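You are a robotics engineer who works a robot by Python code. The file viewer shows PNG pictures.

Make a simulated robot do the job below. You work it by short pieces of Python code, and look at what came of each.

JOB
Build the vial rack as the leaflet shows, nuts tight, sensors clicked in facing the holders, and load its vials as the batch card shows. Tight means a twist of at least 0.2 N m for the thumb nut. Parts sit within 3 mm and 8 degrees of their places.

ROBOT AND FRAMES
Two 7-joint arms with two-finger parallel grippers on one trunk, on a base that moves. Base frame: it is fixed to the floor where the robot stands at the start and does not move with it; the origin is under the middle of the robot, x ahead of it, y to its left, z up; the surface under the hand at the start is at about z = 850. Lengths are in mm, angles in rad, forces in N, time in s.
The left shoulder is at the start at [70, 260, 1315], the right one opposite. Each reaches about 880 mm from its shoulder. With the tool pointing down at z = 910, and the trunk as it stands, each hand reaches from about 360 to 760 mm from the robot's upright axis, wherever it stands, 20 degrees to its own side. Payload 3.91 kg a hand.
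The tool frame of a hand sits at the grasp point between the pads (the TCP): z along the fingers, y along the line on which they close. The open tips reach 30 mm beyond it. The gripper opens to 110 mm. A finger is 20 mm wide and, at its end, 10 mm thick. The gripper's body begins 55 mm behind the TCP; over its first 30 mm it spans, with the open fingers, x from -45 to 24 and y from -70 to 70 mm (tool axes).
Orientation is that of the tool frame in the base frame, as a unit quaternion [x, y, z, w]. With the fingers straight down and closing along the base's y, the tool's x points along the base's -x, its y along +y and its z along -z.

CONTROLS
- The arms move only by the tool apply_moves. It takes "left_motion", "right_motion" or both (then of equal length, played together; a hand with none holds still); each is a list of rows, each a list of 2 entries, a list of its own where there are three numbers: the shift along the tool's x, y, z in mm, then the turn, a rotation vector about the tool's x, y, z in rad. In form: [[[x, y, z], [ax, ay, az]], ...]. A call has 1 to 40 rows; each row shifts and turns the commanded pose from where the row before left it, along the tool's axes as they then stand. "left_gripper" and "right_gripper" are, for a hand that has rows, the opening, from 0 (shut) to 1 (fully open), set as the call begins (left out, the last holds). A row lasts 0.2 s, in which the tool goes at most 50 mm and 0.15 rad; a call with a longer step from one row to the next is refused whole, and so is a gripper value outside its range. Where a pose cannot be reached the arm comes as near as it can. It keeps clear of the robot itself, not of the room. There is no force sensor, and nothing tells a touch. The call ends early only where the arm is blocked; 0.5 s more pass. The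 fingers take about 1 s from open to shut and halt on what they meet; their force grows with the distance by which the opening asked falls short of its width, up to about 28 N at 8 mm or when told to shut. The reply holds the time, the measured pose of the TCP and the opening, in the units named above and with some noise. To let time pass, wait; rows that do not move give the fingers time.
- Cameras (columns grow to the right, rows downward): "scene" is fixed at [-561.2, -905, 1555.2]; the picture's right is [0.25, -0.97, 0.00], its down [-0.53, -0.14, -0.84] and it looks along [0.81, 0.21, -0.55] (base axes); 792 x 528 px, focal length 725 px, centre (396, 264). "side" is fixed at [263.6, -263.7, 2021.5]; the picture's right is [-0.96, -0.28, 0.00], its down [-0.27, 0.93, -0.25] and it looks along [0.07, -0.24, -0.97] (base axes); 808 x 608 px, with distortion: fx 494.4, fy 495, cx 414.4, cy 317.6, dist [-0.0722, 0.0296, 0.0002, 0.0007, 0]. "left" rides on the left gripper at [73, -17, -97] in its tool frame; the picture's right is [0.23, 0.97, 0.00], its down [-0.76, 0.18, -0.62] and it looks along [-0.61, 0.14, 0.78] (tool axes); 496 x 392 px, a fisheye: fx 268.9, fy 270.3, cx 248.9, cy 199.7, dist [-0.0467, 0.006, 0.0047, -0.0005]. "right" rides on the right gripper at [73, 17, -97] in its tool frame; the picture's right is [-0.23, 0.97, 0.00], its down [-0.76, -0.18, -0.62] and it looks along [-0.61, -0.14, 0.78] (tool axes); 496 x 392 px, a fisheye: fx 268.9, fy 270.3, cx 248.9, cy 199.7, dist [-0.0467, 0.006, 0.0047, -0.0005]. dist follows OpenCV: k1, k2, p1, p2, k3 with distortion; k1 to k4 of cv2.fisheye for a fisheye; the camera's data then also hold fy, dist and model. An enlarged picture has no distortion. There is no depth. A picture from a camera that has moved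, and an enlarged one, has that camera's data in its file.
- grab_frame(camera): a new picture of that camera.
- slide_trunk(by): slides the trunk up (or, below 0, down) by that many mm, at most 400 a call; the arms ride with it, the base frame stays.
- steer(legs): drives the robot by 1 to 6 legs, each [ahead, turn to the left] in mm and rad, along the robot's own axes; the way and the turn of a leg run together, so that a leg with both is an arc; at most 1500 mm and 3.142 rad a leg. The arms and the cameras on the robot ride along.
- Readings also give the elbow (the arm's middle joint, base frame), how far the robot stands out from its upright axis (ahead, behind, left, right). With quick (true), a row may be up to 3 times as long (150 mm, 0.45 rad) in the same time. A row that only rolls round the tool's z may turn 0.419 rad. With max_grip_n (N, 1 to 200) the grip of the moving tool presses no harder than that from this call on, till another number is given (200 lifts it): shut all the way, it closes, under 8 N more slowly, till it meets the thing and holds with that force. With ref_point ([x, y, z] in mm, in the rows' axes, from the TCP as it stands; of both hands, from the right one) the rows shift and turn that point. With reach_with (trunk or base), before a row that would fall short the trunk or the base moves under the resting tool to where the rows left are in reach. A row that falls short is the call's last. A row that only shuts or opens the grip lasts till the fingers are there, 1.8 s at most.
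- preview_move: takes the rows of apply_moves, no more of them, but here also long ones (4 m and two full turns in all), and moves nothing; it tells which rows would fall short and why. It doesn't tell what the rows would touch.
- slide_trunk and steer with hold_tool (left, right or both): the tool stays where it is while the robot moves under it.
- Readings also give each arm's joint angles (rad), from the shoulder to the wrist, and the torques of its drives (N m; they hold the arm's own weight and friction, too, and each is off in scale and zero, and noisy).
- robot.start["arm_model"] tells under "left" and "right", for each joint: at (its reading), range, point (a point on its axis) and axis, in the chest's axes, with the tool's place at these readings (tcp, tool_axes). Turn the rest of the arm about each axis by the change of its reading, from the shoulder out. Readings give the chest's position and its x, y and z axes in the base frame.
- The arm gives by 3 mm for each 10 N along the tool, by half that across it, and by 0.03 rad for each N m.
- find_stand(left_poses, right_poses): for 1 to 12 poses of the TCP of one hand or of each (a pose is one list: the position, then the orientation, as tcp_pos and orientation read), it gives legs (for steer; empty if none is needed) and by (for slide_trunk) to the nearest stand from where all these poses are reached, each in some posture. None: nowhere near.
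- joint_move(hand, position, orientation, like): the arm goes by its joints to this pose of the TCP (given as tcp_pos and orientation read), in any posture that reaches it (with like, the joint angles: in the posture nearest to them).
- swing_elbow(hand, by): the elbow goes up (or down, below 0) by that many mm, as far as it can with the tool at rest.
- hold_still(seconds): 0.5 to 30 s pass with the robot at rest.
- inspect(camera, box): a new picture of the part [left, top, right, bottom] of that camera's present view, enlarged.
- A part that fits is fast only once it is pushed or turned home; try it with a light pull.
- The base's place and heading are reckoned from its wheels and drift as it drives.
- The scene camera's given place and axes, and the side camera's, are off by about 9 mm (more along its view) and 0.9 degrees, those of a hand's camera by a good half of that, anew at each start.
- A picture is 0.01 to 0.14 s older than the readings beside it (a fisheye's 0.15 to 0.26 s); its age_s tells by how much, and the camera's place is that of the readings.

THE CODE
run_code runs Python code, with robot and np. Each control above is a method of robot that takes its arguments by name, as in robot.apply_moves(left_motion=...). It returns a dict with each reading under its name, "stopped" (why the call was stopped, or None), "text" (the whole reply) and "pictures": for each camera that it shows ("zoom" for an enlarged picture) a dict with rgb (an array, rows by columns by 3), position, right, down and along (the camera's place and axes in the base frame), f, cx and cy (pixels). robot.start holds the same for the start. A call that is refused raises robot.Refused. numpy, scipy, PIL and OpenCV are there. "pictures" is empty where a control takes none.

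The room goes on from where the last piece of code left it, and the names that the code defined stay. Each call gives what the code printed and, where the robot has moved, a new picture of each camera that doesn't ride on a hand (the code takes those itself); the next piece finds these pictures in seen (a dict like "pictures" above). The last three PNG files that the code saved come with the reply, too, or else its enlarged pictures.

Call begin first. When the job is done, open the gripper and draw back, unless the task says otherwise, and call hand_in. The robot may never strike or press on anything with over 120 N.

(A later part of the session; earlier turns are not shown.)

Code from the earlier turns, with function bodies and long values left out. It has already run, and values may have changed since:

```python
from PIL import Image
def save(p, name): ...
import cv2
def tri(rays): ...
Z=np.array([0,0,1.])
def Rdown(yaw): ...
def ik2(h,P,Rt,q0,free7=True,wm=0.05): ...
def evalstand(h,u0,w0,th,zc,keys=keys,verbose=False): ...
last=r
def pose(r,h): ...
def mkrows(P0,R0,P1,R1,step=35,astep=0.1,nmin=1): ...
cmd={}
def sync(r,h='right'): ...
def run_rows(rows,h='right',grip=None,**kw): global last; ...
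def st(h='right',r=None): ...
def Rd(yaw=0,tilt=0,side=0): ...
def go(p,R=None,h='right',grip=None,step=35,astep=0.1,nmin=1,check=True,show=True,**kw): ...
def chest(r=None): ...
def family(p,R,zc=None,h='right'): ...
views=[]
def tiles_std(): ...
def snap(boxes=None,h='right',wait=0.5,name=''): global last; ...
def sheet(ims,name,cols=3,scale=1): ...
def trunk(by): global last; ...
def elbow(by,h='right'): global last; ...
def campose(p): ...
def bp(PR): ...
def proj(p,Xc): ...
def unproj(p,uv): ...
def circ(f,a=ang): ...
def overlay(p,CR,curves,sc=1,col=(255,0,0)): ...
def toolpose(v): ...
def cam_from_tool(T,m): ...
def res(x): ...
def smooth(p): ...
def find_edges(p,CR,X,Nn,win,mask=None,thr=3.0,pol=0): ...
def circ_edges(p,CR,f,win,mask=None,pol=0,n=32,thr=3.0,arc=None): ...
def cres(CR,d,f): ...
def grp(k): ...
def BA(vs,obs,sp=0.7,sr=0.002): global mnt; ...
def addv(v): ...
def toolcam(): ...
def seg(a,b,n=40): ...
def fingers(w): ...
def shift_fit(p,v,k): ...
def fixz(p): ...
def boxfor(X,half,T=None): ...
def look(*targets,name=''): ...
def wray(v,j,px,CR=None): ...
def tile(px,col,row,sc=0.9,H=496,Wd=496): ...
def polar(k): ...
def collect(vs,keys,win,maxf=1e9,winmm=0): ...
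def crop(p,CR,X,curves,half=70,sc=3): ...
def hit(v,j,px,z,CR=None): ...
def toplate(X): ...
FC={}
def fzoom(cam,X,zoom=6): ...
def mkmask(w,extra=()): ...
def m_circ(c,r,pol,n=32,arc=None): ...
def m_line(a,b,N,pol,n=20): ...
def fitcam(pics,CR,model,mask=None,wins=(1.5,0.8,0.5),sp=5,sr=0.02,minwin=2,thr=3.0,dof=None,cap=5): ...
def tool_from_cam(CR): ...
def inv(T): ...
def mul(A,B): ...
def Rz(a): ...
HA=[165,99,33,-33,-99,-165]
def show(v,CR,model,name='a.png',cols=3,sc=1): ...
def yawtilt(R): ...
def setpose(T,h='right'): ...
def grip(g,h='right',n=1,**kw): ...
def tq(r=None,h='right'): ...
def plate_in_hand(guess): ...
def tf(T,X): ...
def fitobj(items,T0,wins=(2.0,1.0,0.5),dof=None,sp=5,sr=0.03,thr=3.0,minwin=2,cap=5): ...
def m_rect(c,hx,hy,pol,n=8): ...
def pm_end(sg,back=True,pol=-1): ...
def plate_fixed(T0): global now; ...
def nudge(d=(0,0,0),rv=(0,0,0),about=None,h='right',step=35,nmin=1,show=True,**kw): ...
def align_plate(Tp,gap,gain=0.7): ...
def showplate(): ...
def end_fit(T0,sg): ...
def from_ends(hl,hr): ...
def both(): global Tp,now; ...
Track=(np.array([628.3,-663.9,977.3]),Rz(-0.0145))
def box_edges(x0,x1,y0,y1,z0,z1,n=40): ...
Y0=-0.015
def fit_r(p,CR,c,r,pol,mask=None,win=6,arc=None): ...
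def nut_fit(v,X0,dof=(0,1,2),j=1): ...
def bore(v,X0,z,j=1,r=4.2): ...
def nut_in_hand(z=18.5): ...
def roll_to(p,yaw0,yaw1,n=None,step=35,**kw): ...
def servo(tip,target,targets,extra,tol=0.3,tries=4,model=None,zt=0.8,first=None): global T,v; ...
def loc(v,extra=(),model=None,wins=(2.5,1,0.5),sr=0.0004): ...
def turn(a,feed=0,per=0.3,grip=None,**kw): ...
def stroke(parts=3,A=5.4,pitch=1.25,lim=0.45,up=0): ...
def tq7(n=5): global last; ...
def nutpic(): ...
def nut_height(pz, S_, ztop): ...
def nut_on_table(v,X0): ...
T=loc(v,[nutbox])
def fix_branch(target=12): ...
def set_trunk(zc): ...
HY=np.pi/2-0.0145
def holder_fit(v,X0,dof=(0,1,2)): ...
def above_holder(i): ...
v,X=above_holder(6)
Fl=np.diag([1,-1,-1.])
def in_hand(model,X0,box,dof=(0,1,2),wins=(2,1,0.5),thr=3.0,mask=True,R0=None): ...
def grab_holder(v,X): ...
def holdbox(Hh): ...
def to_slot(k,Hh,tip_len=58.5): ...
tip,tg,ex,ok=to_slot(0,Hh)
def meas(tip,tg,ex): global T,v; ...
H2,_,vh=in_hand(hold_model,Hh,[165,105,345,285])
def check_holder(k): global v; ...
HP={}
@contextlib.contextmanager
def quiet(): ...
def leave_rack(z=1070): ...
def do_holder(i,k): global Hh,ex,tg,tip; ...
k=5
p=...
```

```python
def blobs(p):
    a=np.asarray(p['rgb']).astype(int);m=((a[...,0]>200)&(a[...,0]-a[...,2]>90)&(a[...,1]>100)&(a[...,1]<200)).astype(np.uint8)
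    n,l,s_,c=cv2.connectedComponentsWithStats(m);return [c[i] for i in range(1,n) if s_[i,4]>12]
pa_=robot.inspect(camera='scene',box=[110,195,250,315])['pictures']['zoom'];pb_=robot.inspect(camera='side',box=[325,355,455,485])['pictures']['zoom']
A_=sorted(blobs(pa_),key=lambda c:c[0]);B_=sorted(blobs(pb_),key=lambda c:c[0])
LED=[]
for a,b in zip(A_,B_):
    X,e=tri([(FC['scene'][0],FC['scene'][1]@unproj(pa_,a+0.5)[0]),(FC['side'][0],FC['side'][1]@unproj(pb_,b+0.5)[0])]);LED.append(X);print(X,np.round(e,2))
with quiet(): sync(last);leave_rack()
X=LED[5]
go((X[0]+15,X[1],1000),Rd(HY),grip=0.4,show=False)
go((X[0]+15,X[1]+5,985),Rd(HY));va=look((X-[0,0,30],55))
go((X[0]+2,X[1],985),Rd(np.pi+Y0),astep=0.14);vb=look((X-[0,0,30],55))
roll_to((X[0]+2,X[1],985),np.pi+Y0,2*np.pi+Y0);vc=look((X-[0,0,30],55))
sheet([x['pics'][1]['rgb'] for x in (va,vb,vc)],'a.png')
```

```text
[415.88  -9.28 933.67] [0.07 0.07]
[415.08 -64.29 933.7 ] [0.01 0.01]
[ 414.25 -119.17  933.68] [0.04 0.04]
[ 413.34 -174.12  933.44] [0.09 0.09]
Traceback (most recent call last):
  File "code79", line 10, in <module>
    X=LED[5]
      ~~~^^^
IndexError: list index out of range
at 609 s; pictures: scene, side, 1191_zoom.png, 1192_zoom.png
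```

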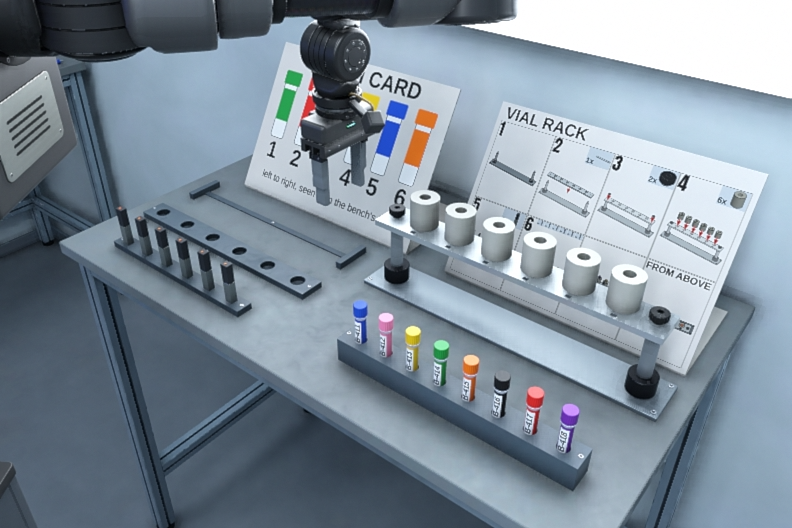

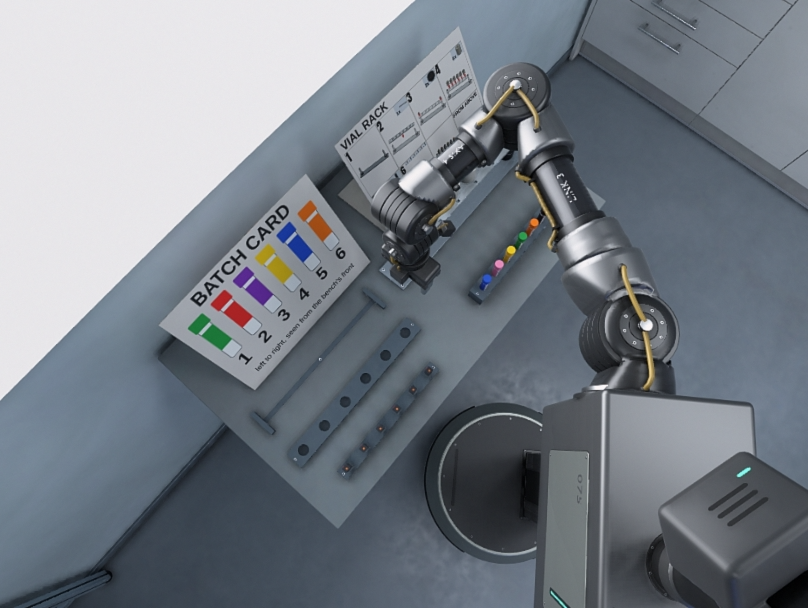

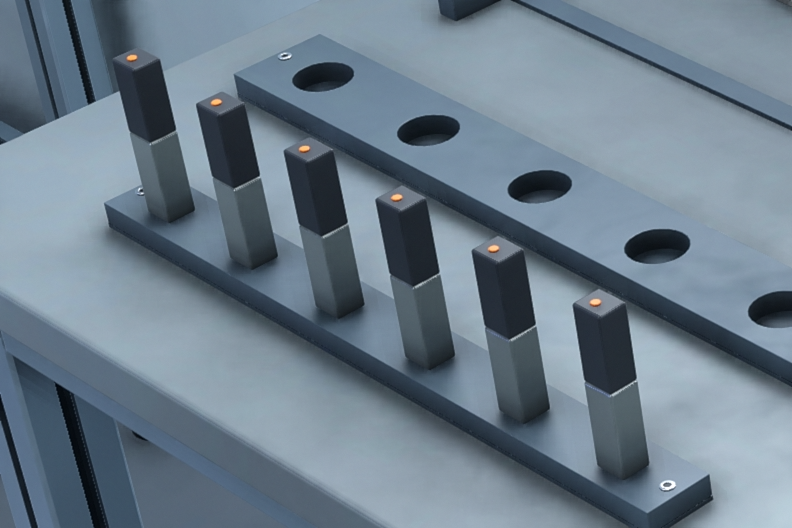

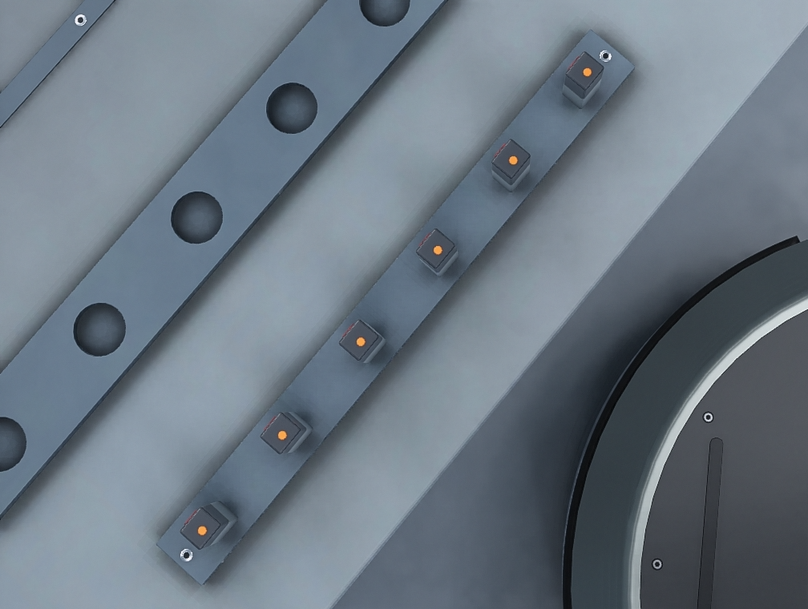

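```python
LED=[np.array([415.9-0.85*i,-9.3-54.95*i,933.6]) for i in range(6)]
X=LED[5]
go((X[0]+40,X[1],1020),Rd(HY),grip=0.4,show=False)
go((X[0]+15,X[1]+5,985),Rd(HY));va=look((X-[0,0,30],55))
go((X[0]+2,X[1],985),Rd(np.pi+Y0),astep=0.14);vb=look((X-[0,0,30],55))
roll_to((X[0]+2,X[1],985),np.pi+Y0,2*np.pi+Y0);vc=look((X-[0,0,30],55))
sheet([x['pics'][1]['rgb'] for x in (va,vb,vc)],'a.png')
```

```text
right meas [ 431.62 -277.    984.  ] err [ 4.97  2.05 -1.  ] rot mrad [0.   0.   1.45] w 44.2 q [1.368, 0.707, -1.99, 2.279, -1.234, -0.469, 2.122] zc 1398.3
right meas [ 416.68 -284.53  984.6 ] err [ 3.03 -0.48 -0.4 ] rot mrad [-3.92 -0.78 -5.1 ] w 44.2 q [1.372, 0.686, -2.009, 2.337, -1.255, -0.494, 0.641] zc 1395.8
right meas [ 414.43 -283.1   984.3 ] err [ 0.78  0.95 -0.7 ] rot mrad [-1.57 -2.35 -2.72] w 44.2 q [1.349, 0.686, -1.99, 2.33, -1.269, -0.506, -2.508] zc 1398.9
at 622 s; pictures: scene, side, a.png
```

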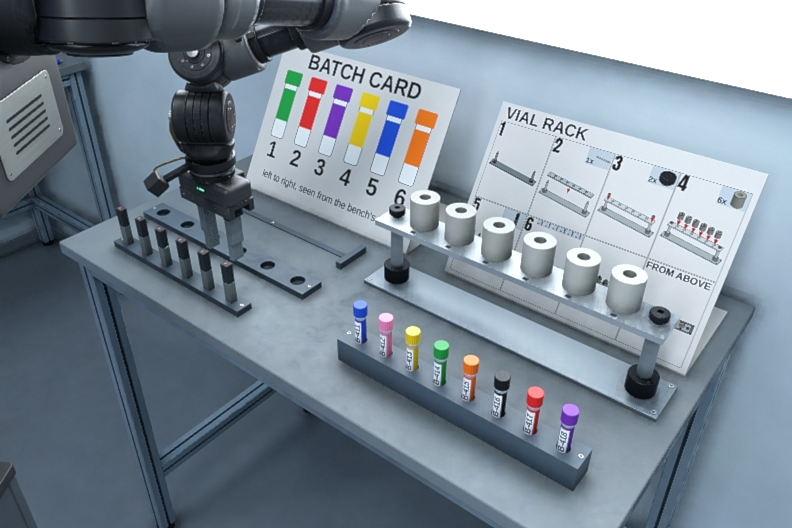

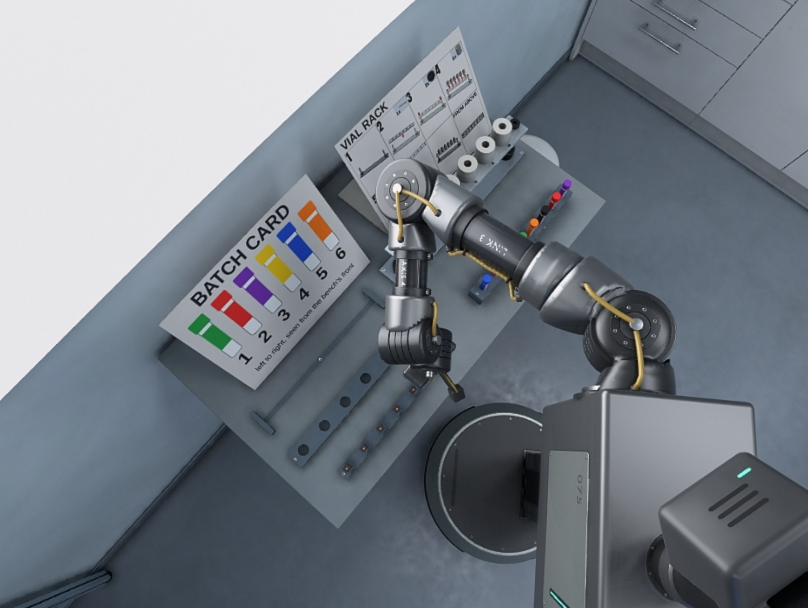

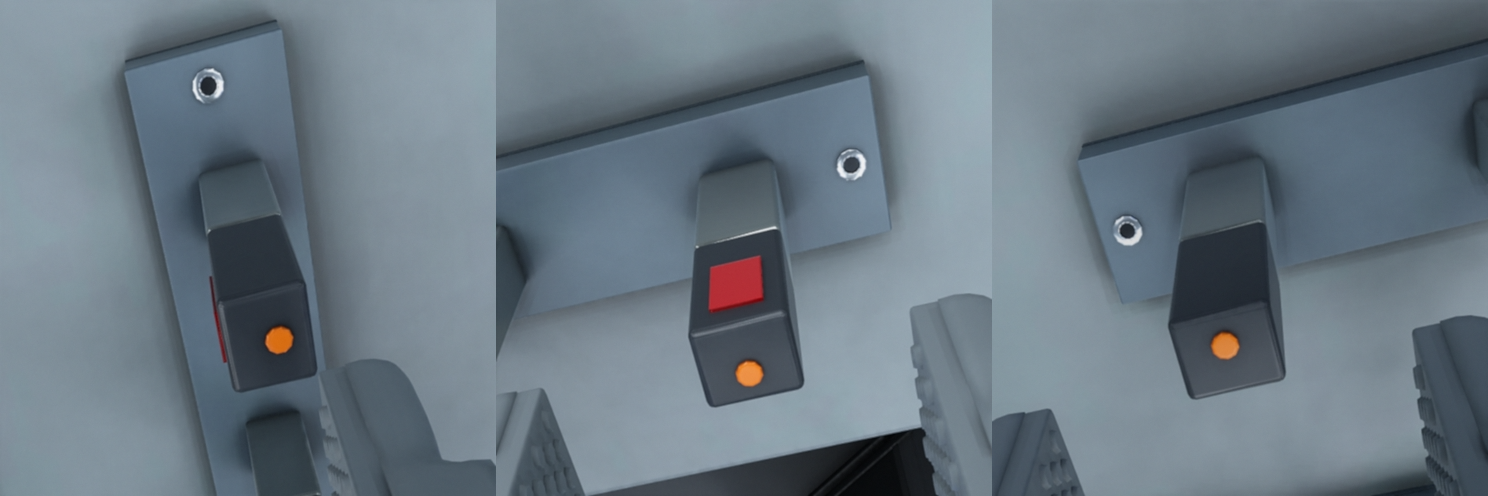

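```python
L6,e=tri([wray(va,1,(279,340)),wray(vb,1,(253,373)),wray(vc,1,(233,345))]);print(L6,e)
for vv,pxs,led in ((va,[(219,303),(305,284),(317,375),(237,392)],(279,340)),(vb,[(194,334),(291,312),(309,387),(213,407)],(253,373)),(vc,[(178,322),(277,301),(294,379),(198,400)],(233,345))):
    l=hit(vv,1,led,L6[2]);print([ (hit(vv,1,px,L6[2]-1.0)-l).round(1).tolist() for px in pxs])
for top,lows in (((178,322),[(188,241),(195,172)]),((277,301),[(270,222),(270,155)])):
    Tt=hit(vc,1,top,L6[2]-1)
    for px in lows: print(tri([wray(vc,1,px),(Tt,Z)]))
```

```text
[ 411.97 -284.31  933.84] [0.6266386202657118, 0.5082765087874387, 0.33925455133532834]
[[7.4, -7.0, -1.0], [-4.9, -6.7, -1.0], [-4.6, 7.1, -1.0], [7.4, 6.9, -1.0]]
[[7.5, 6.8, -1.0], [7.3, -7.3, -1.0], [-4.8, -7.4, -1.0], [-4.4, 7.2, -1.0]]
[[-4.9, -6.8, -1.0], [-4.4, 7.5, -1.0], [7.8, 7.2, -1.0], [7.6, -7.4, -1.0]]
(array([ 406.71, -291.22,  899.87]), [0.08597571238071681, 0.08597571238063748])
(array([ 406.61, -291.45,  861.33]), [0.3335043995554994, 0.33350439955554456])
(array([ 407.16, -277.08,  899.61]), [0.2670473398619853, 0.2670473398619483])
(array([ 407.21, -276.82,  860.7 ]), [0.005547672884522837, 0.0055476728845736695])
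at 622 s; pictures: none, as the robot has not moved
```

```python
def led_px(p,near):
    a=np.asarray(p['rgb']).astype(int);m=((a[...,0]>150)&(a[...,0]-a[...,2]>80)&(a[...,1]-a[...,2]>25)).astype(np.uint8)
    n,l,s_,c=cv2.connectedComponentsWithStats(m);i=min([i for i in range(1,n) if s_[i,4]>60],key=lambda i:np.hypot(*(c[i]-near)));return c[i]
def sensor_top(v,X0,z=933.5):
    near=proj(v['pics'][1],(np.array(X0)-v['CR'][0])@v['CR'][1])[0];L=hit(v,1,led_px(v['pics'][1],near),z)
    return np.array([L[0]+1.5,L[1],932.9])
GD=11.0
def grab_sensor(i):
    X=LED[i].copy()
    go((X[0]+1.5,X[1],975),Rd(Y0),grip=0.3,step=20)
    v=look((X,40));views.pop();Xs=sensor_top(v,X);d=Xs-v['T'][0]+[0,0,GD];print(d);assert np.hypot(*d[:2])<5
    nudge(d,step=8)
    for it in range(3):
        v=look((X,40));views.pop();Xs=sensor_top(v,X);d=Xs-v['T'][0]+[0,0,GD];print(d);assert np.abs(d).max()<5
        if np.hypot(*d[:2])<0.7 and abs(d[2])<1: break
        if it<2: nudge(0.8*d)
    grip(0);print('w',last['right_gripper_width'],tq());assert 11<last['right_gripper_width']<15
    nudge((0,0,6),step=2);print(tq());nudge((0,0,10),step=3);print(tq());nudge((0,0,85),step=25)
grab_sensor(5)
vv=snap([[205,70,315,205]]);fixz(vv['pics'][1]);addv(vv);views.pop();Xs=tf(vv['T'],np.array([0,0,GD]))
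pz=fzoom('scene',Xs-[0,0,55])
def sens_wire(): return box_edges(-6,6,-7,7,-72,0,30)+box_edges(-3,3,-4,4,-82,-72,10)
Ts=(Xs,Rz(Y0))
sheet([overlay(vv['pics'][1],vv['CR'],[tf(Ts,e) for e in sens_wire()],1.3),crop(pz,FC['scene'],Xs-[0,0,70],[],80,4)],'a.png',cols=2)
```

```text
right meas [ 416.21 -282.44  974.7 ] err [ 3.06  1.61 -0.3 ] rot mrad [-1.57 -2.35 -3.15] w 33.5 q [1.323, 0.689, -1.99, 2.302, -1.253, -0.522, -2.538] zc 1398.9
[ -2.83  -1.6  -31.11]
right meas [ 413.22 -283.84  941.7 ] err [ 2.9   1.81 -2.19] rot mrad [-1.57 -2.35 -3.15] w 33.5 q [1.251, 0.684, -2.016, 2.217, -1.178, -0.581, -2.635] zc 1400.1
[-0.1  -0.29  0.56]
w 14.1 [14.91  2.71  6.8   2.81  0.07  0.2   0.19]
right meas [ 412.57 -283.58  949.1 ] err [ 2.24  2.07 -0.79] rot mrad [-3.54 -2.74 -3.15] w 14.1 q [1.264, 0.684, -2.014, 2.234, -1.192, -0.574, -2.616] zc 1400.1
[15.78  2.68  7.08  2.91  0.08  0.39  0.1 ]
right meas [ 413.21 -284.06  959.8 ] err [ 2.89  1.58 -0.09] rot mrad [-1.96 -0.39 -5.1 ] w 14.1 q [1.29, 0.684, -2.011, 2.267, -1.215, -0.559, -2.578] zc 1400.1
[15.41  1.55  6.83  2.48 -0.01  0.36  0.17]
right meas [ 412.78 -288.61 1042.8 ] err [ 2.45 -2.96 -2.09] rot mrad [-3.92 -0.78 -5.1 ] w 14.1 q [1.571, 0.663, -2.073, 2.487, -1.251, -0.393, -2.346] zc 1399.7
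at 629 s; pictures: scene, side, a.png
```

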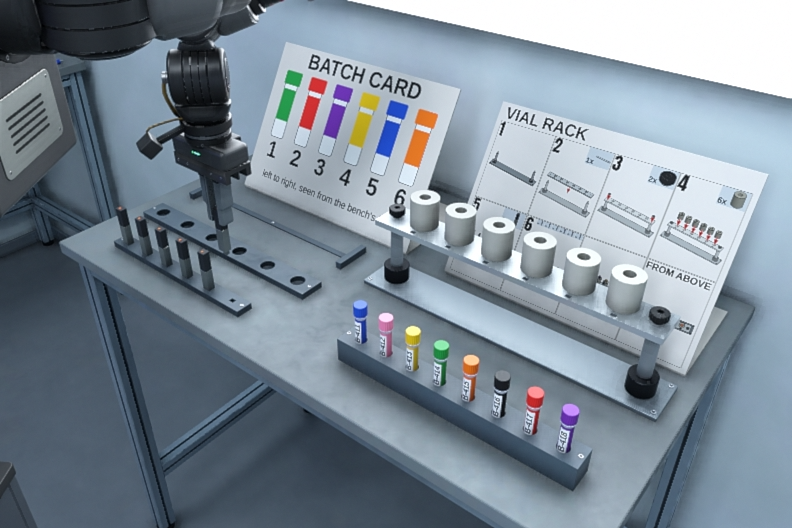

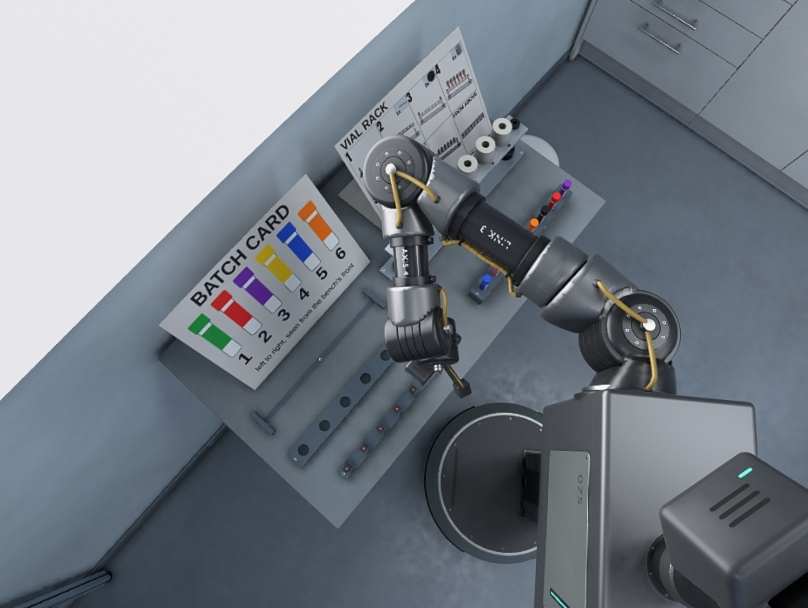

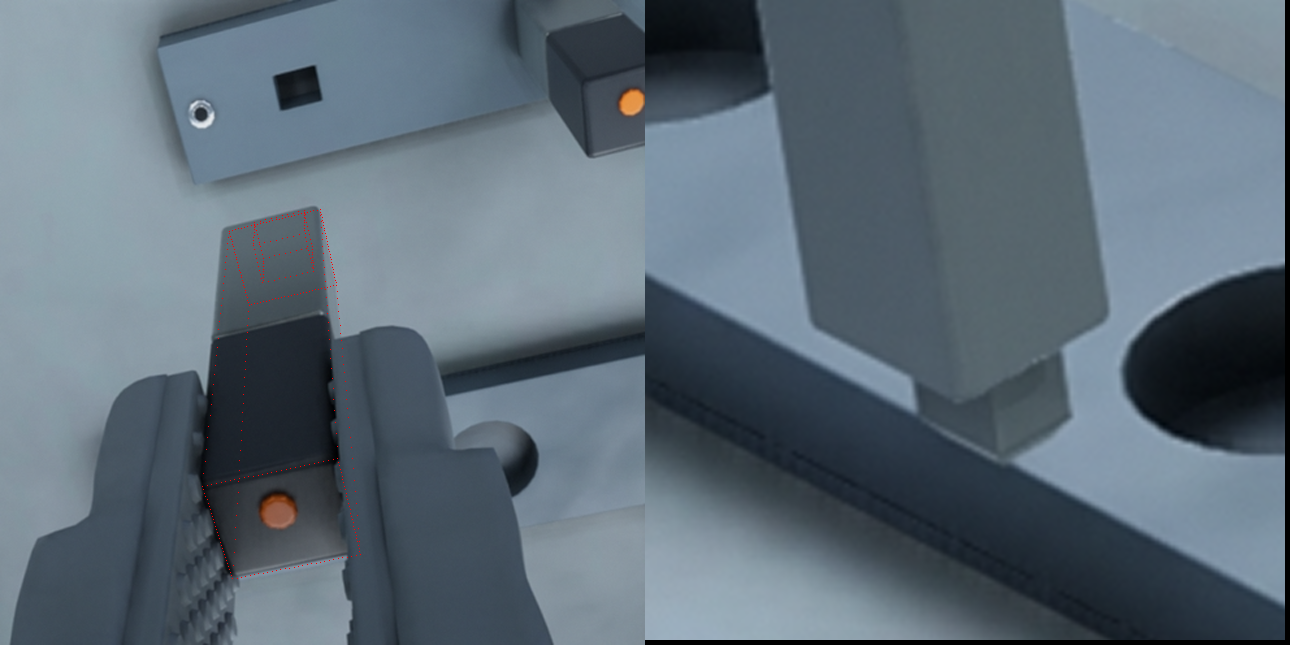

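```python
u0,v0=proj(pz,(Xs-[0,0,70]-FC['scene'][0])@FC['scene'][1])[0]*4
def cpx(px): return ((px[0]-645+int(u0)-320+0.5)/4,(px[1]+int(v0)-320+0.5)/4)
def sray(px): return FC['scene'][0],FC['scene'][1]@unproj(pz,cpx(px))[0]
def shit(px,z): o,d=sray(px);return Rz(Y0).T@(o+d*(z-o[2])/d[2]-Xs)
body=np.array([shit(px,Xs[2]-72) for px in [(811,326),(957,403),(1109,319)]]);print(body);c=(body[0]+body[2])/2;print(c)
for L in (7,8,9,10):
    pg_=np.array([shit(px,Xs[2]-72-L) for px in [(918,420),(1003,462),(1071,417)]]);print(L,(pg_-c).round(1).tolist(),((pg_[0]+pg_[2])/2-c).round(2))
im=overlay(pz,FC['scene'],[tf((Xs+Rz(Y0)@np.r_[c[:2],0],Rz(Y0)),e) for e in box_edges(-6,6,-7,7,-72,0,60)+box_edges(-3,3,-4,4,-81,-72,14)],4)
Image.fromarray(im[int(v0)-250:int(v0)+250,int(u0)-250:int(u0)+250]).save('a.png')
# the tray's hole, seen by the hand camera
print([ (hit(vv,1,np.array(px)/1.3,861)-[LED[5][0]+1.8,LED[5][1],0]).round(1).tolist() for px in [(274,74),(318,65),(322,100),(280,109)]])
```

```text
[[ -4.7    9.61 -72.  ]
 [ -4.81  -4.46 -72.  ]
 [  7.69  -4.45 -72.  ]]
[  1.49   2.58 -72.  ]
7 [[-2.6, 2.3, -7.0], [-2.5, -5.7, -7.0], [3.7, -5.0, -7.0]] [ 0.52 -1.38 -7.  ]
8 [[-1.7, 3.5, -8.0], [-1.6, -4.4, -8.0], [4.6, -3.8, -8.0]] [ 1.45 -0.11 -8.  ]
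9 [[-0.8, 4.8, -9.0], [-0.6, -3.1, -9.0], [5.6, -2.5, -9.0]] [ 2.39  1.15 -9.  ]
10 [[0.1, 6.1, -10.0], [0.3, -1.9, -10.0], [6.5, -1.2, -10.0]] [  3.32   2.42 -10.  ]
[[-3.7, -5.0, 861.0], [-3.0, 4.7, 861.0], [4.1, 3.9, 861.0], [3.6, -5.5, 861.0]]
at 629 s; pictures: a.png
```

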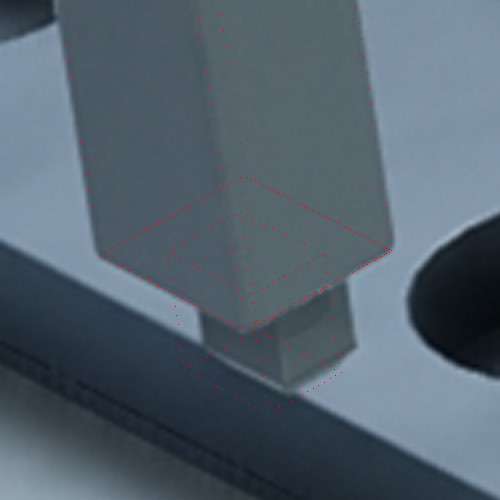

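```python
print('hole-screw',np.mean([hit(vv,1,np.array(px)/1.3,861) for px in [(274,74),(318,65),(322,100),(280,109)]],0)-hit(vv,1,np.array((201,114))/1.3,862),'body-screw',np.array([406.9+6,-284.1,861])-hit(vc,1,(136,231),862))
setpose(vv['T'])
hd=np.arctan2(-300-FC['scene'][0][1],490-FC['scene'][0][0]);ims=[];yaw=2*np.pi+Y0;prof=[]
for y_ in (hd+1.5*np.pi,hd+np.pi):
    roll_to((490,-300,1060),yaw,y_);yaw=y_
    v_=addv(snap([]));views.pop();Xs=tf(v_['T'],np.array([0,0,GD]));pz=fzoom('scene',Xs-[0,0,55]);prof.append((pz,Xs,y_))
    ims.append(crop(pz,FC['scene'],Xs-[0,0,70],[],55,5))
sheet(ims,'a.png',cols=2)
```

```text
hole-screw [ 0.24 22.16 -1.  ] body-screw [-1.41 22.29 -1.  ]
right meas [ 488.43 -297.36 1061.2 ] err [-1.57  2.64  1.2 ] rot mrad [2.29 1.67 0.14] w 14.1 q [1.698, 0.853, -2.065, 2.32, -1.215, -0.201, -2.004] zc 1393.3
right meas [ 489.16 -296.28 1063.4 ] err [-0.84  3.72  3.4 ] rot mrad [3.23 2.36 3.45] w 14.1 q [1.677, 0.859, -2.047, 2.309, -1.22, -0.208, -0.447] zc 1397.9
at 634 s; pictures: scene, side, a.png
```

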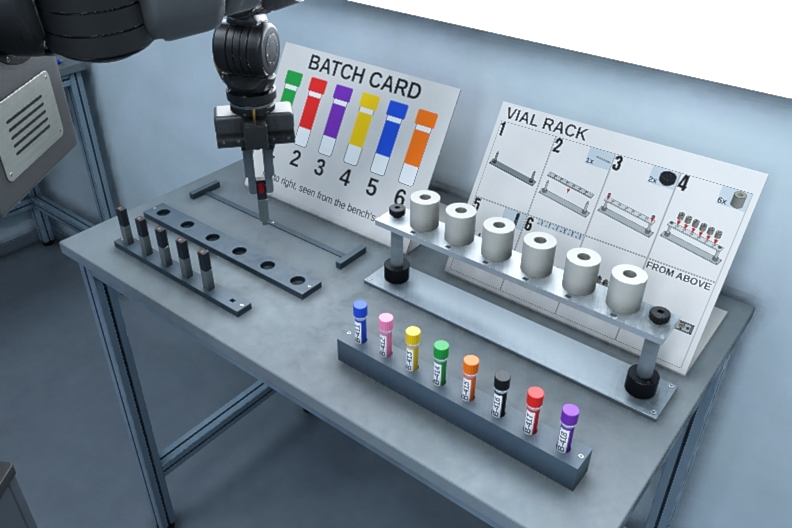

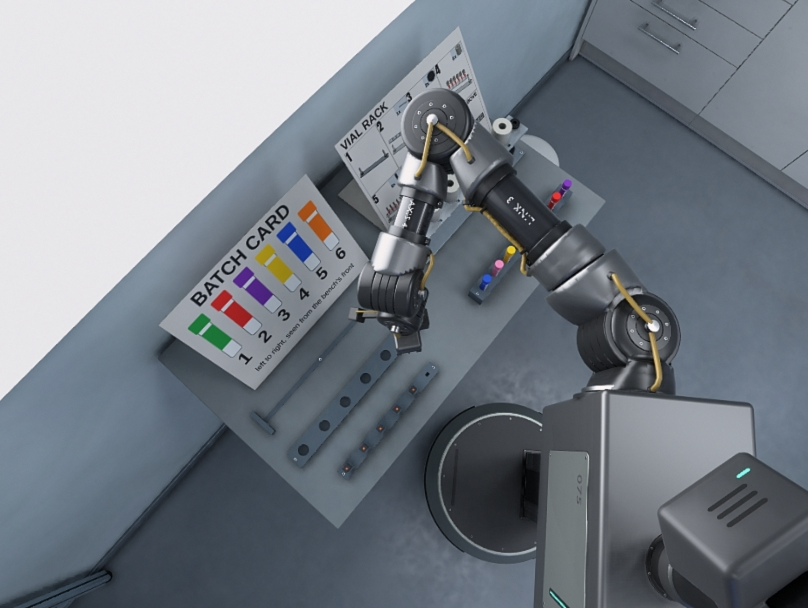

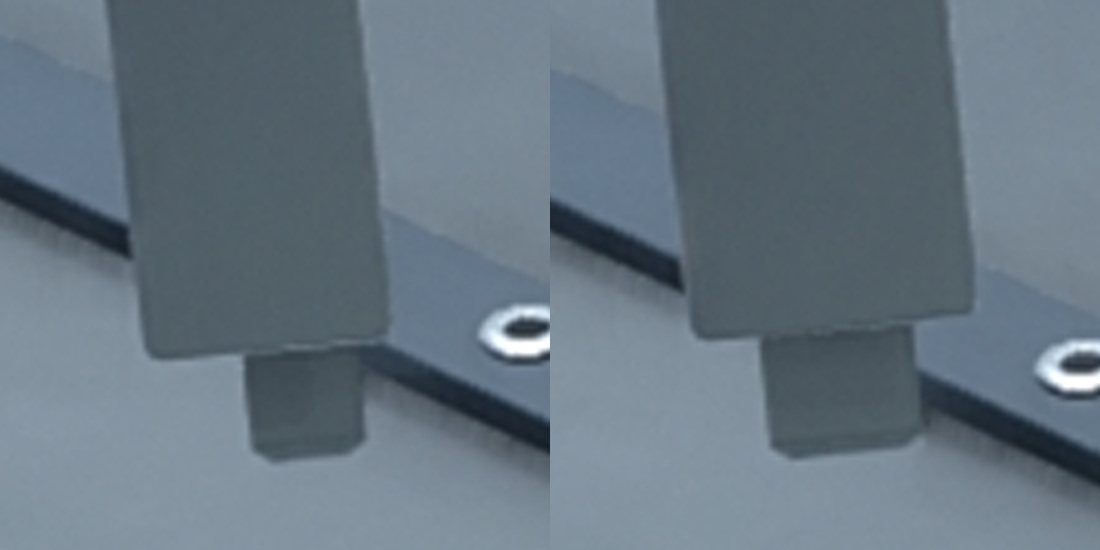

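```python
sens_model=[m_line((-6,-5.5,-71.35),(-6,5.5,-71.35),(0,0,-1),0,20),m_line((-5.35,-7,-70),(-5.35,-7,-24),(0,-1,0),0,30),m_line((5.25,7,-70),(5.25,7,-52),(0,1,0),0,15),m_line((5.6,-5,0),(5.6,3,0),(1,0,0),0,14),m_circ((-1.5,0,0.6),1.9,-1,20)]
def sensor_in_hand(X0=(0,0,GD)):
    Ph,Rh,vh=in_hand(sens_model,X0,[205,70,315,205],dof=(0,1,2,3,4),wins=(1.2,0.6,0.3),mask=False,R0=Rz(np.pi))
    R=Rh@Fl   # sensor axes in the tool frame
    return (Ph,R),Ph+R@np.array([1.7,0,-81]),vh
def sensbox(Sh): return [tf(Sh,np.array([x,y,z])) for x in (-6.5,6.5) for y in (-7.5,7.5) for z in (1,-74)]
def holder_hulls(v):
    Tt=inv(mul(inv(Track),v['T']))
    return [[tf(Tt,np.array([7+23.8*np.cos(a),h+23.8*np.sin(a),z])) for a in np.linspace(0,6.28,16) for z in (0,50)] for h in HA if abs(h-mul(inv(Track),v['T'])[0][1])<210]
front_model=[m_line((-30,a,0),(-30,a+45,0),(-1,0,0),-1,20) for a in range(-230,200,46)]+sum([m_rect((-23,a,0),3.3,4.25,0,10) for a in HA],[])+[m_line((-28,235*sg,0),(0,235*sg,0),(0,sg,0),-1,12) for sg in (1,-1)]
def loc2(tg,own,with_holders=True):
    global v,T
    v=look(*[(tf(Track,np.array(X,float)),h) for X,h in tg]);views.pop()
    ex=own+holder_hulls(v)
    T=loc(v,ex,front_model,sr=0.0002);return T
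def sensor_to_slot(k,yaw):
    Pk=tf(Track,np.array([-24.7,HA[k],0.]));zt=Pk[2]+GD+81
    roll_to((545,-420,1085),yaw,0.9,show=False)
    go((555,Pk[1],1085),Rd(Y0),astep=0.14,show=False)
    go((Pk[0]-3,Pk[1],zt+8),Rd(Y0),step=15)
def sens_tg(k): return [((-23,HA[k],0),38),((-23,HA[k]-66 if k<5 else HA[k]+66,0),42),((-23,HA[k]+66 if k>0 else 225,0),42)]
k=0;sensor_to_slot(k,yaw)
Sh,stip,vh=sensor_in_hand();print('tip in tool',stip)
T=loc2(sens_tg(k),[sensbox(Sh)]);print('tip',tf(T,stip)-[-23,HA[k],0])
sheet([vh['ims'][1]]+[overlay(p,v['CRr'],[m[0] for m in front_model]) for p in v['pics'][:3]],'a.png',cols=4,scale=0.9)
```

```text
Traceback (most recent call last):
  File "code85", line 22, in <module>
    k=0;sensor_to_slot(k,yaw)
        ~~~~~~~~~~~~~~^^^^^^^
  File "code85", line 18, in sensor_to_slot
    roll_to((545,-420,1085),yaw,0.9,show=False)
    ~~~~~~~^^^^^^^^^^^^^^^^^^^^^^^^^^^^^^^^^^^^
  File "code51", line 6, in roll_to
    r=go(P0+(np.array(p,float)-P0)*i/k,Rd(yaw0+(yaw1-yaw0)*i/k),astep=0.145,step=step,show=(i==k),**kw)
TypeError: go() got multiple values for keyword argument 'show'
at 634 s; pictures: none, as the robot has not moved
```

```python
def roll_to(p,yaw0,yaw1,step=35,show=True,**kw):
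    P0=bp(cmd['right'])[0];k=max(1,int(np.ceil(abs(yaw1-yaw0)/2.5)))
    for i in range(1,k+1):
        r=go(P0+(np.array(p,float)-P0)*i/k,Rd(yaw0+(yaw1-yaw0)*i/k),astep=0.145,step=step,show=(show and i==k),**kw)
    return r
k=0;sensor_to_slot(k,yaw)
Sh,stip,vh=sensor_in_hand();print('tip in tool',stip)
T=loc2(sens_tg(k),[sensbox(Sh)]);print('tip',tf(T,stip)-[-23,HA[k],0])
sheet([vh['ims'][1]]+[overlay(p,v['CRr'],[m[0] for m in front_model]) for p in v['pics'][:3]],'a.png',cols=4,scale=0.9)
```

```text
right meas [ 602.25 -494.82 1077.1 ] err [-0.74  3.74 -0.2 ] rot mrad [1.96 0.39 5.1 ] w 14.1 q [1.787, 1.433, -2.033, 1.96, -1.328, -0.065, 2.677] zc 1399.6
in hand [3.1  0.49 6.28] [   10.34    15.   -3141.54] [(60, 0.21)] w 14.1
tip in tool [ 0.87 -0.29 87.26]
{'n': 313, 'med': 0.175, 'inl': 0.87} tool in rack [-28.05 168.78 100.81] 0.005 [1.59 0.8 ] | reading [-27.88 168.74 100.7 ] 0.0046 [1.39 0.81]
tip [-5.99  3.62 13.55]
at 644 s; pictures: scene, side, a.png
```

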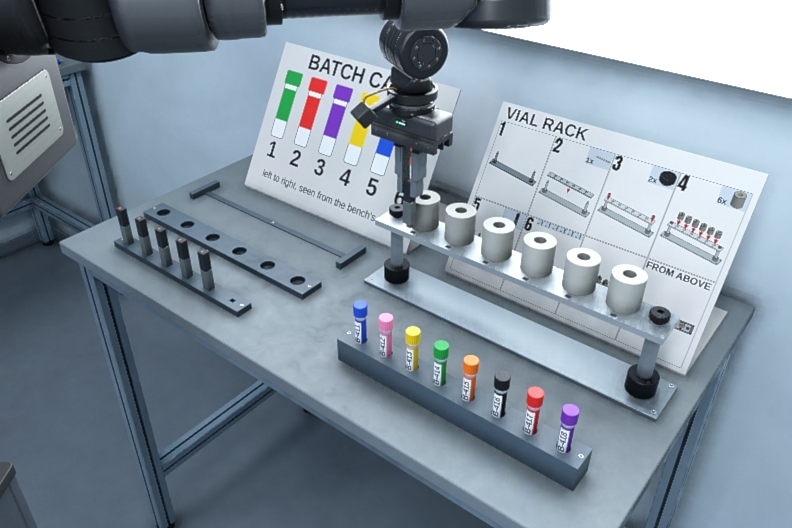

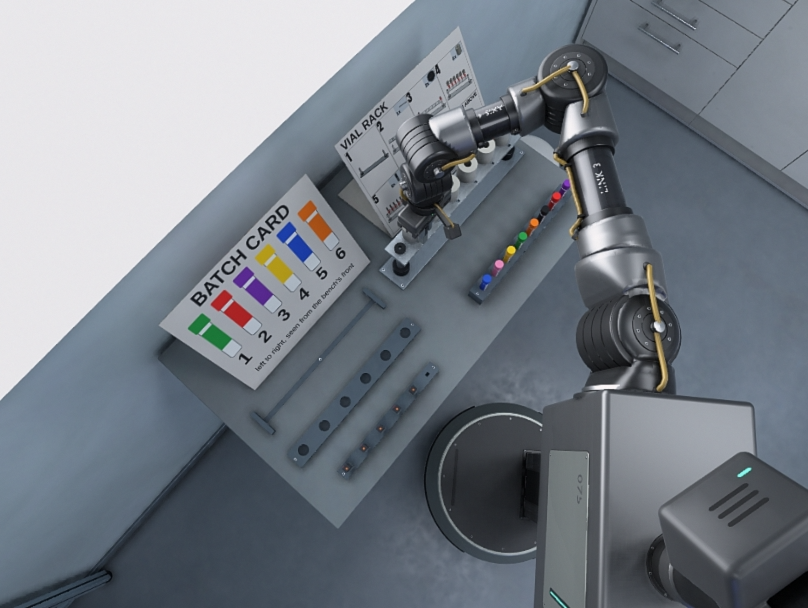

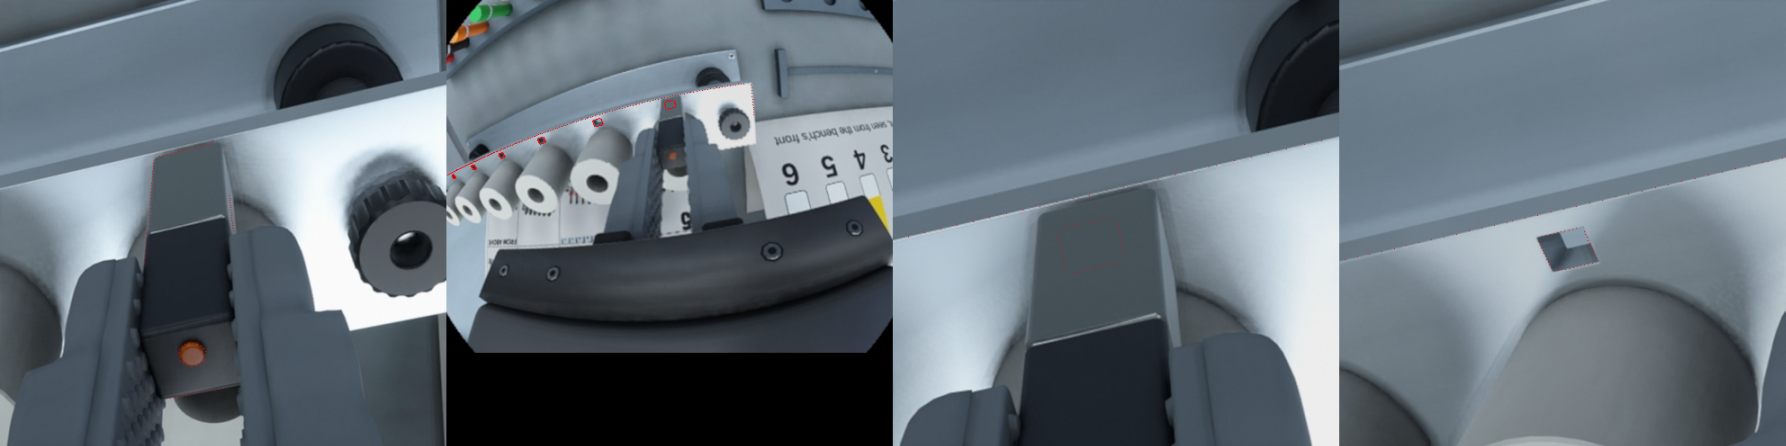

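```python
def sens_fit(p,z):
    tc=toolcam();CR=(Fl@tc[0],Fl@tc[1])
    T_,info=fitobj([(p,CR,sens_model,None)],(np.array([0,0,-z]),Rz(np.pi)),dof=[0,1,3,4],wins=(1.2,0.6,0.3),sr=0.01)
    Sh=(Fl@T_[0],Fl@T_[1]);tip=tf(Sh,np.array([1.7,0,-81]));print('sensor top',Sh[0],'axis mrad',-1e3*Sh[1][:2,2],'tip',tip,info)
    return Sh,tip,overlay(p,CR,[tf(T_,m[0]) for m in sens_model],1.5)
Sh,stip,im1=sens_fit(vv['pics'][1],10.5);_,_,im2=sens_fit(vh['pics'][1],10.5)
e=tf(T,stip)-[-23,HA[k],0];print(e)
with quiet():
    nudge(Track[1]@([0,0,3]-e),step=4);T=loc2(sens_tg(k),[sensbox(Sh)])
e=tf(T,stip)-[-23,HA[k],0];print(e)
def sens_scene(k):
    pz=fzoom('scene',tf(Track,np.array([-23,HA[k],20.])));Tw=mul(Track,mul(T,Sh))
    cv=[tf(Tw,e_) for e_ in box_edges(-6,6,-7,7,-72,0,60)+box_edges(-1.15,4.55,-3.8,3.8,-81,-72,10)]+[tf(Track,m[0]) for m in front_model]
    return crop(pz,FC['scene'],tf(Track,np.array([-23,HA[k],10.])),cv,70,5)
sheet([im1[:700,:700],sens_scene(k)],'a.png',cols=2)
```

```text
sensor top [ 0.07 -0.61 10.5 ] axis mrad [16.54 -3.99] tip [-0.29 -0.93 91.52] [(90, 0.19)]
sensor top [ 0.14 -0.63 10.5 ] axis mrad [-6.36 -9.46] tip [-2.08 -1.4  91.48] [(70, 0.2)]
[-4.82  3.    9.29]
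[ 0.29 -1.17  3.5 ]
at 645 s; pictures: scene, side, a.png
```

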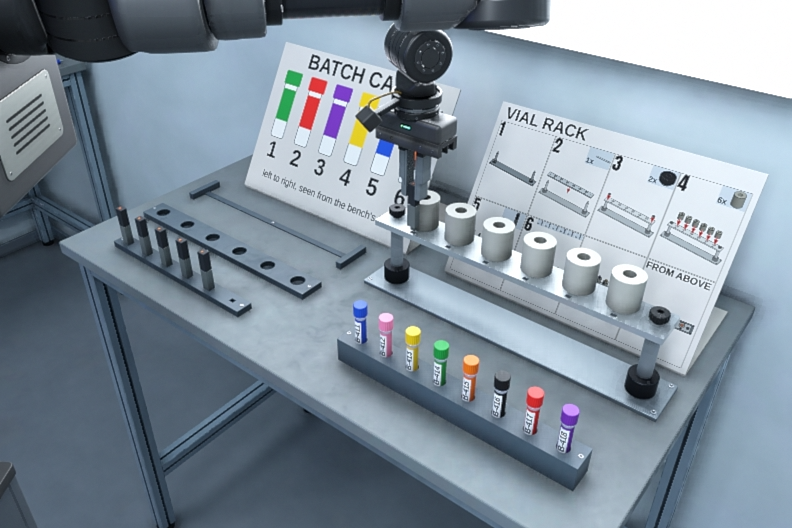

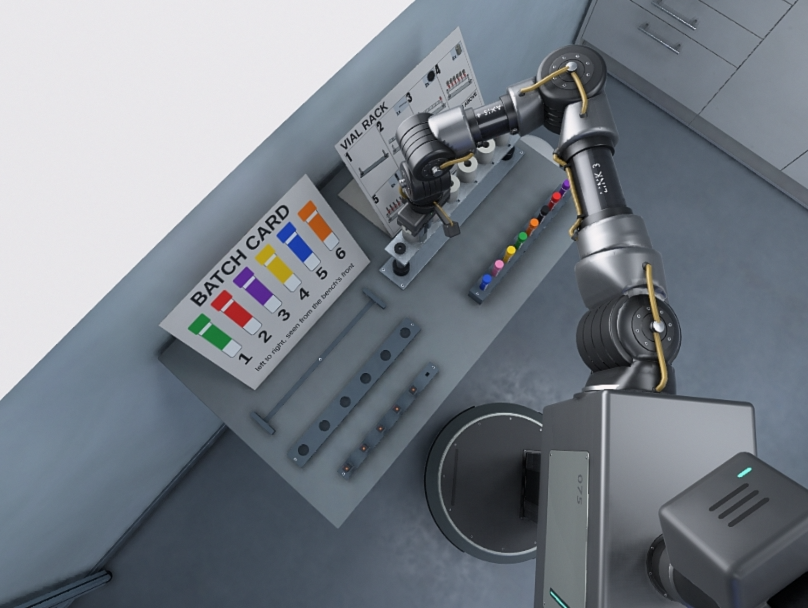

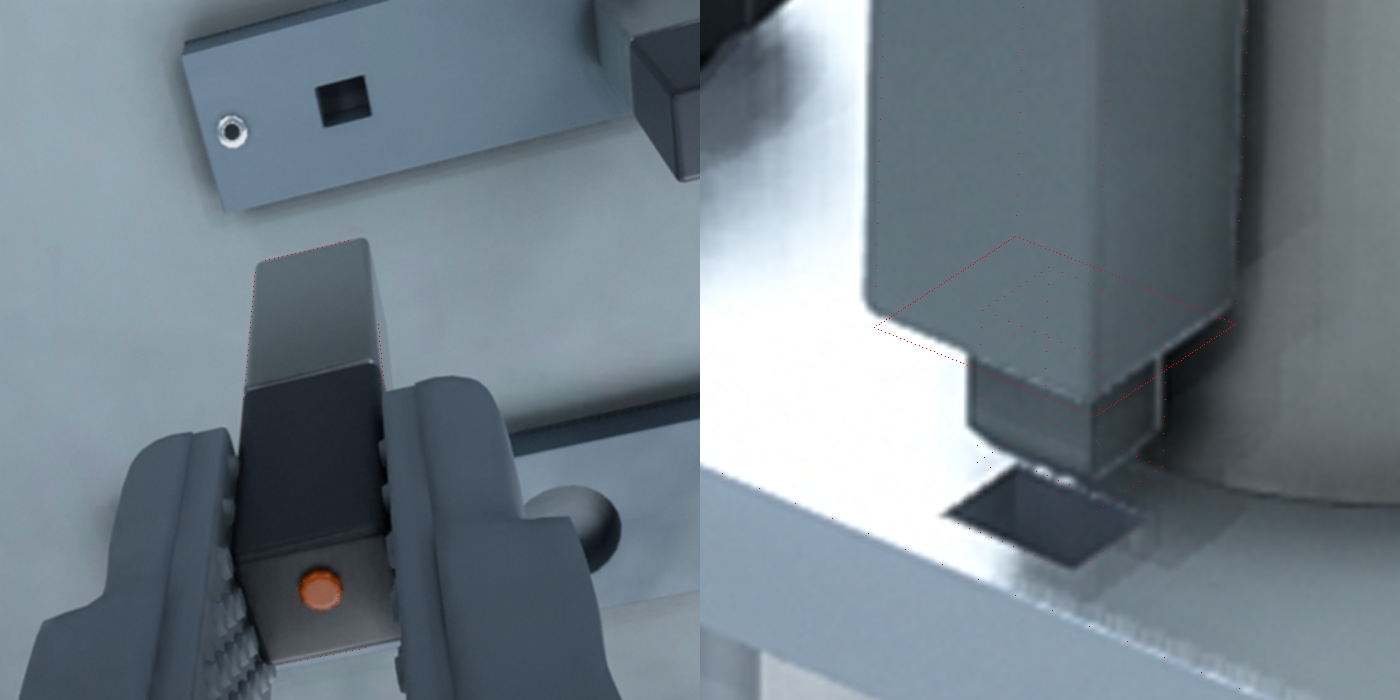

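```python
def tip_err(k,n=2):
    global T
    with quiet(): T=loc2(sens_tg(k)[:n],[sensbox(Sh)])
    return tf(T,stip)-[-23,HA[k],0]
def centre(k,z,tol=0.45,tries=3,e=None):
    e=tip_err(k) if e is None else e
    for i in range(tries):
        if np.hypot(*e[:2])<tol and abs(e[2]-z)<1: break
        nudge(Track[1]@np.r_[-0.75*e[:2],z-e[2]],step=3,show=False);e=tip_err(k);print('  centre',e)
    return e
e=centre(k,1.5,e=e);print(tq())
nudge((-0.3*e[0],-0.3*e[1],-e[2]-3.5),step=1,show=False);e=tip_err(k);print(e,tq())
vh=snap([[205,70,315,205]]);fixz(vh['pics'][1]);views.pop();_,_,im2=sens_fit(vh['pics'][1],10.5)
sheet([im2[:700,:700],sens_scene(k)],'a.png',cols=2,scale=0.8)
```

```text
centre [0.76 0.04 1.01]
  centre [0.27 0.87 0.69]
  centre [-0.3   0.07  2.4 ]
[10.02 -3.57  9.02 -0.59  0.08  0.3   0.1 ]
[-0.36 -0.43 -4.29] [11.01 -3.43  9.18 -0.24  0.36  0.56  0.15]
sensor top [ 0.12 -0.64 10.5 ] axis mrad [-5.72 -9.08] tip [-2.04 -1.38 91.49] [(69, 0.2)]
at 651 s; pictures: scene, side, a.png
```

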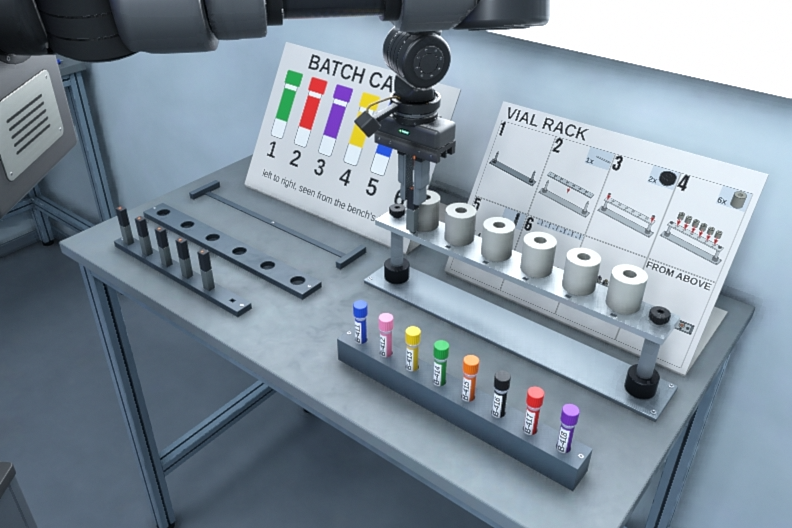

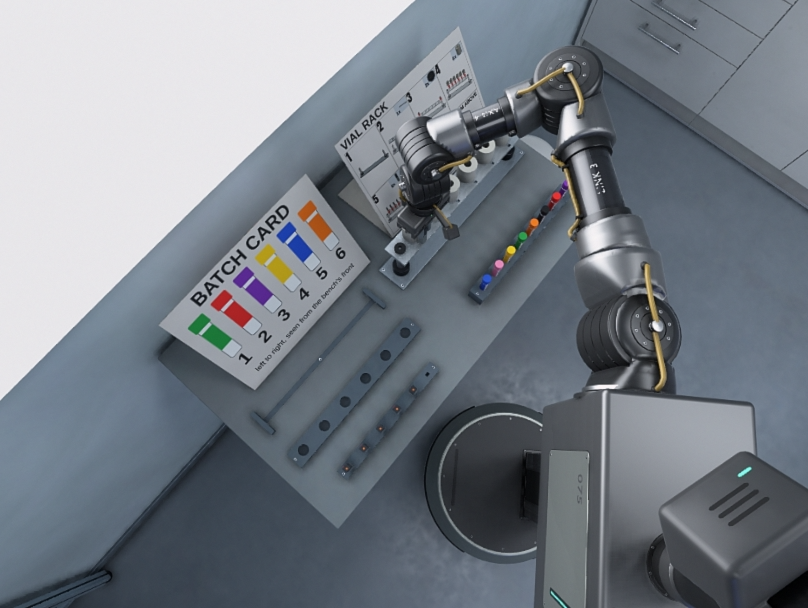

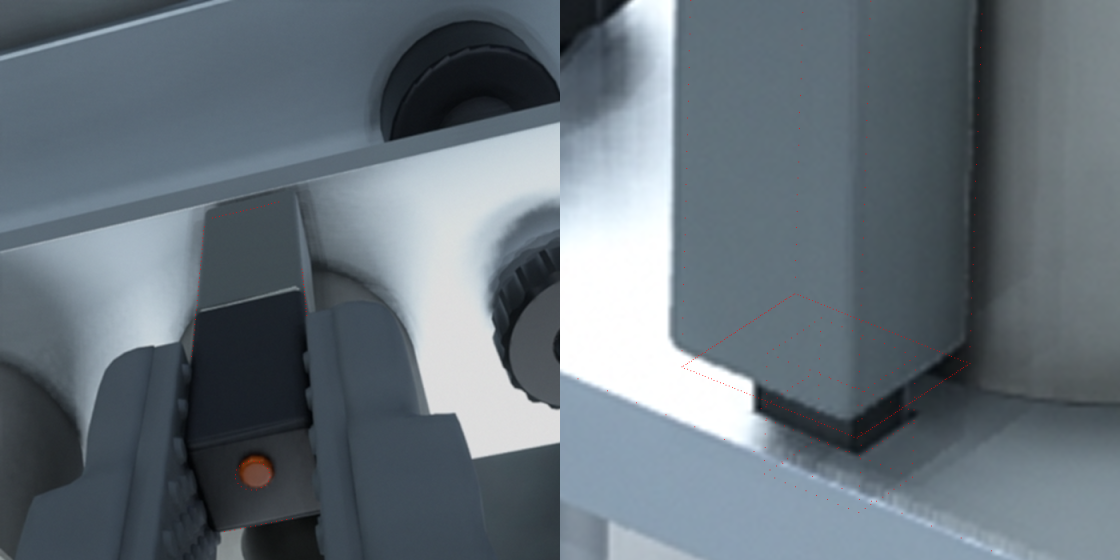

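```python
def led_in_hand():
    p=fixz(robot.inspect(camera='right',box=[222,145,282,205])['pictures']['zoom']);tc=toolcam()
    d=tc[1]@unproj(p,led_px(p,np.array([248,248]))+0.5)[0];return (tc[0]+d*(1.5-tc[0][0])/d[0])[1:]
print('led',led_in_hand())
nudge((0.2,0.2,-2),step=1,show=False)
for i in range(4):
    nudge((0,0,-2),step=1,show=False);e=tip_err(k,1);print(e,tq(),'led',led_in_hand(),'cmd z',(bp(cmd['right'])[0][2]-Track[0][2]-stip[2]).round(1))
Image.fromarray(sens_scene(k)).resize((500,500)).save('a.png')
```

```text
led [-0.8  12.28]
[ 0.09 -0.47 -8.66] [10.35 -2.56  8.89 -0.67  0.33  0.22  0.09] led [-0.71 12.29] cmd z -8.4
[-0.17 -0.78 -9.34] [ 9.99 -3.89  8.85  0.09  0.58  0.54  0.15] led [-0.72 12.39] cmd z -10.4
[-0.15 -0.75 -9.35] [ 9.53 -3.74  8.23  0.56  1.19  0.78  0.09] led [-0.75 12.36] cmd z -12.4
[-0.15 -0.77 -9.33] [ 6.79 -3.31  5.99  0.97  1.01  1.14  0.13] led [-1.   11.58] cmd z -14.4
at 657 s; pictures: scene, side, a.png
```

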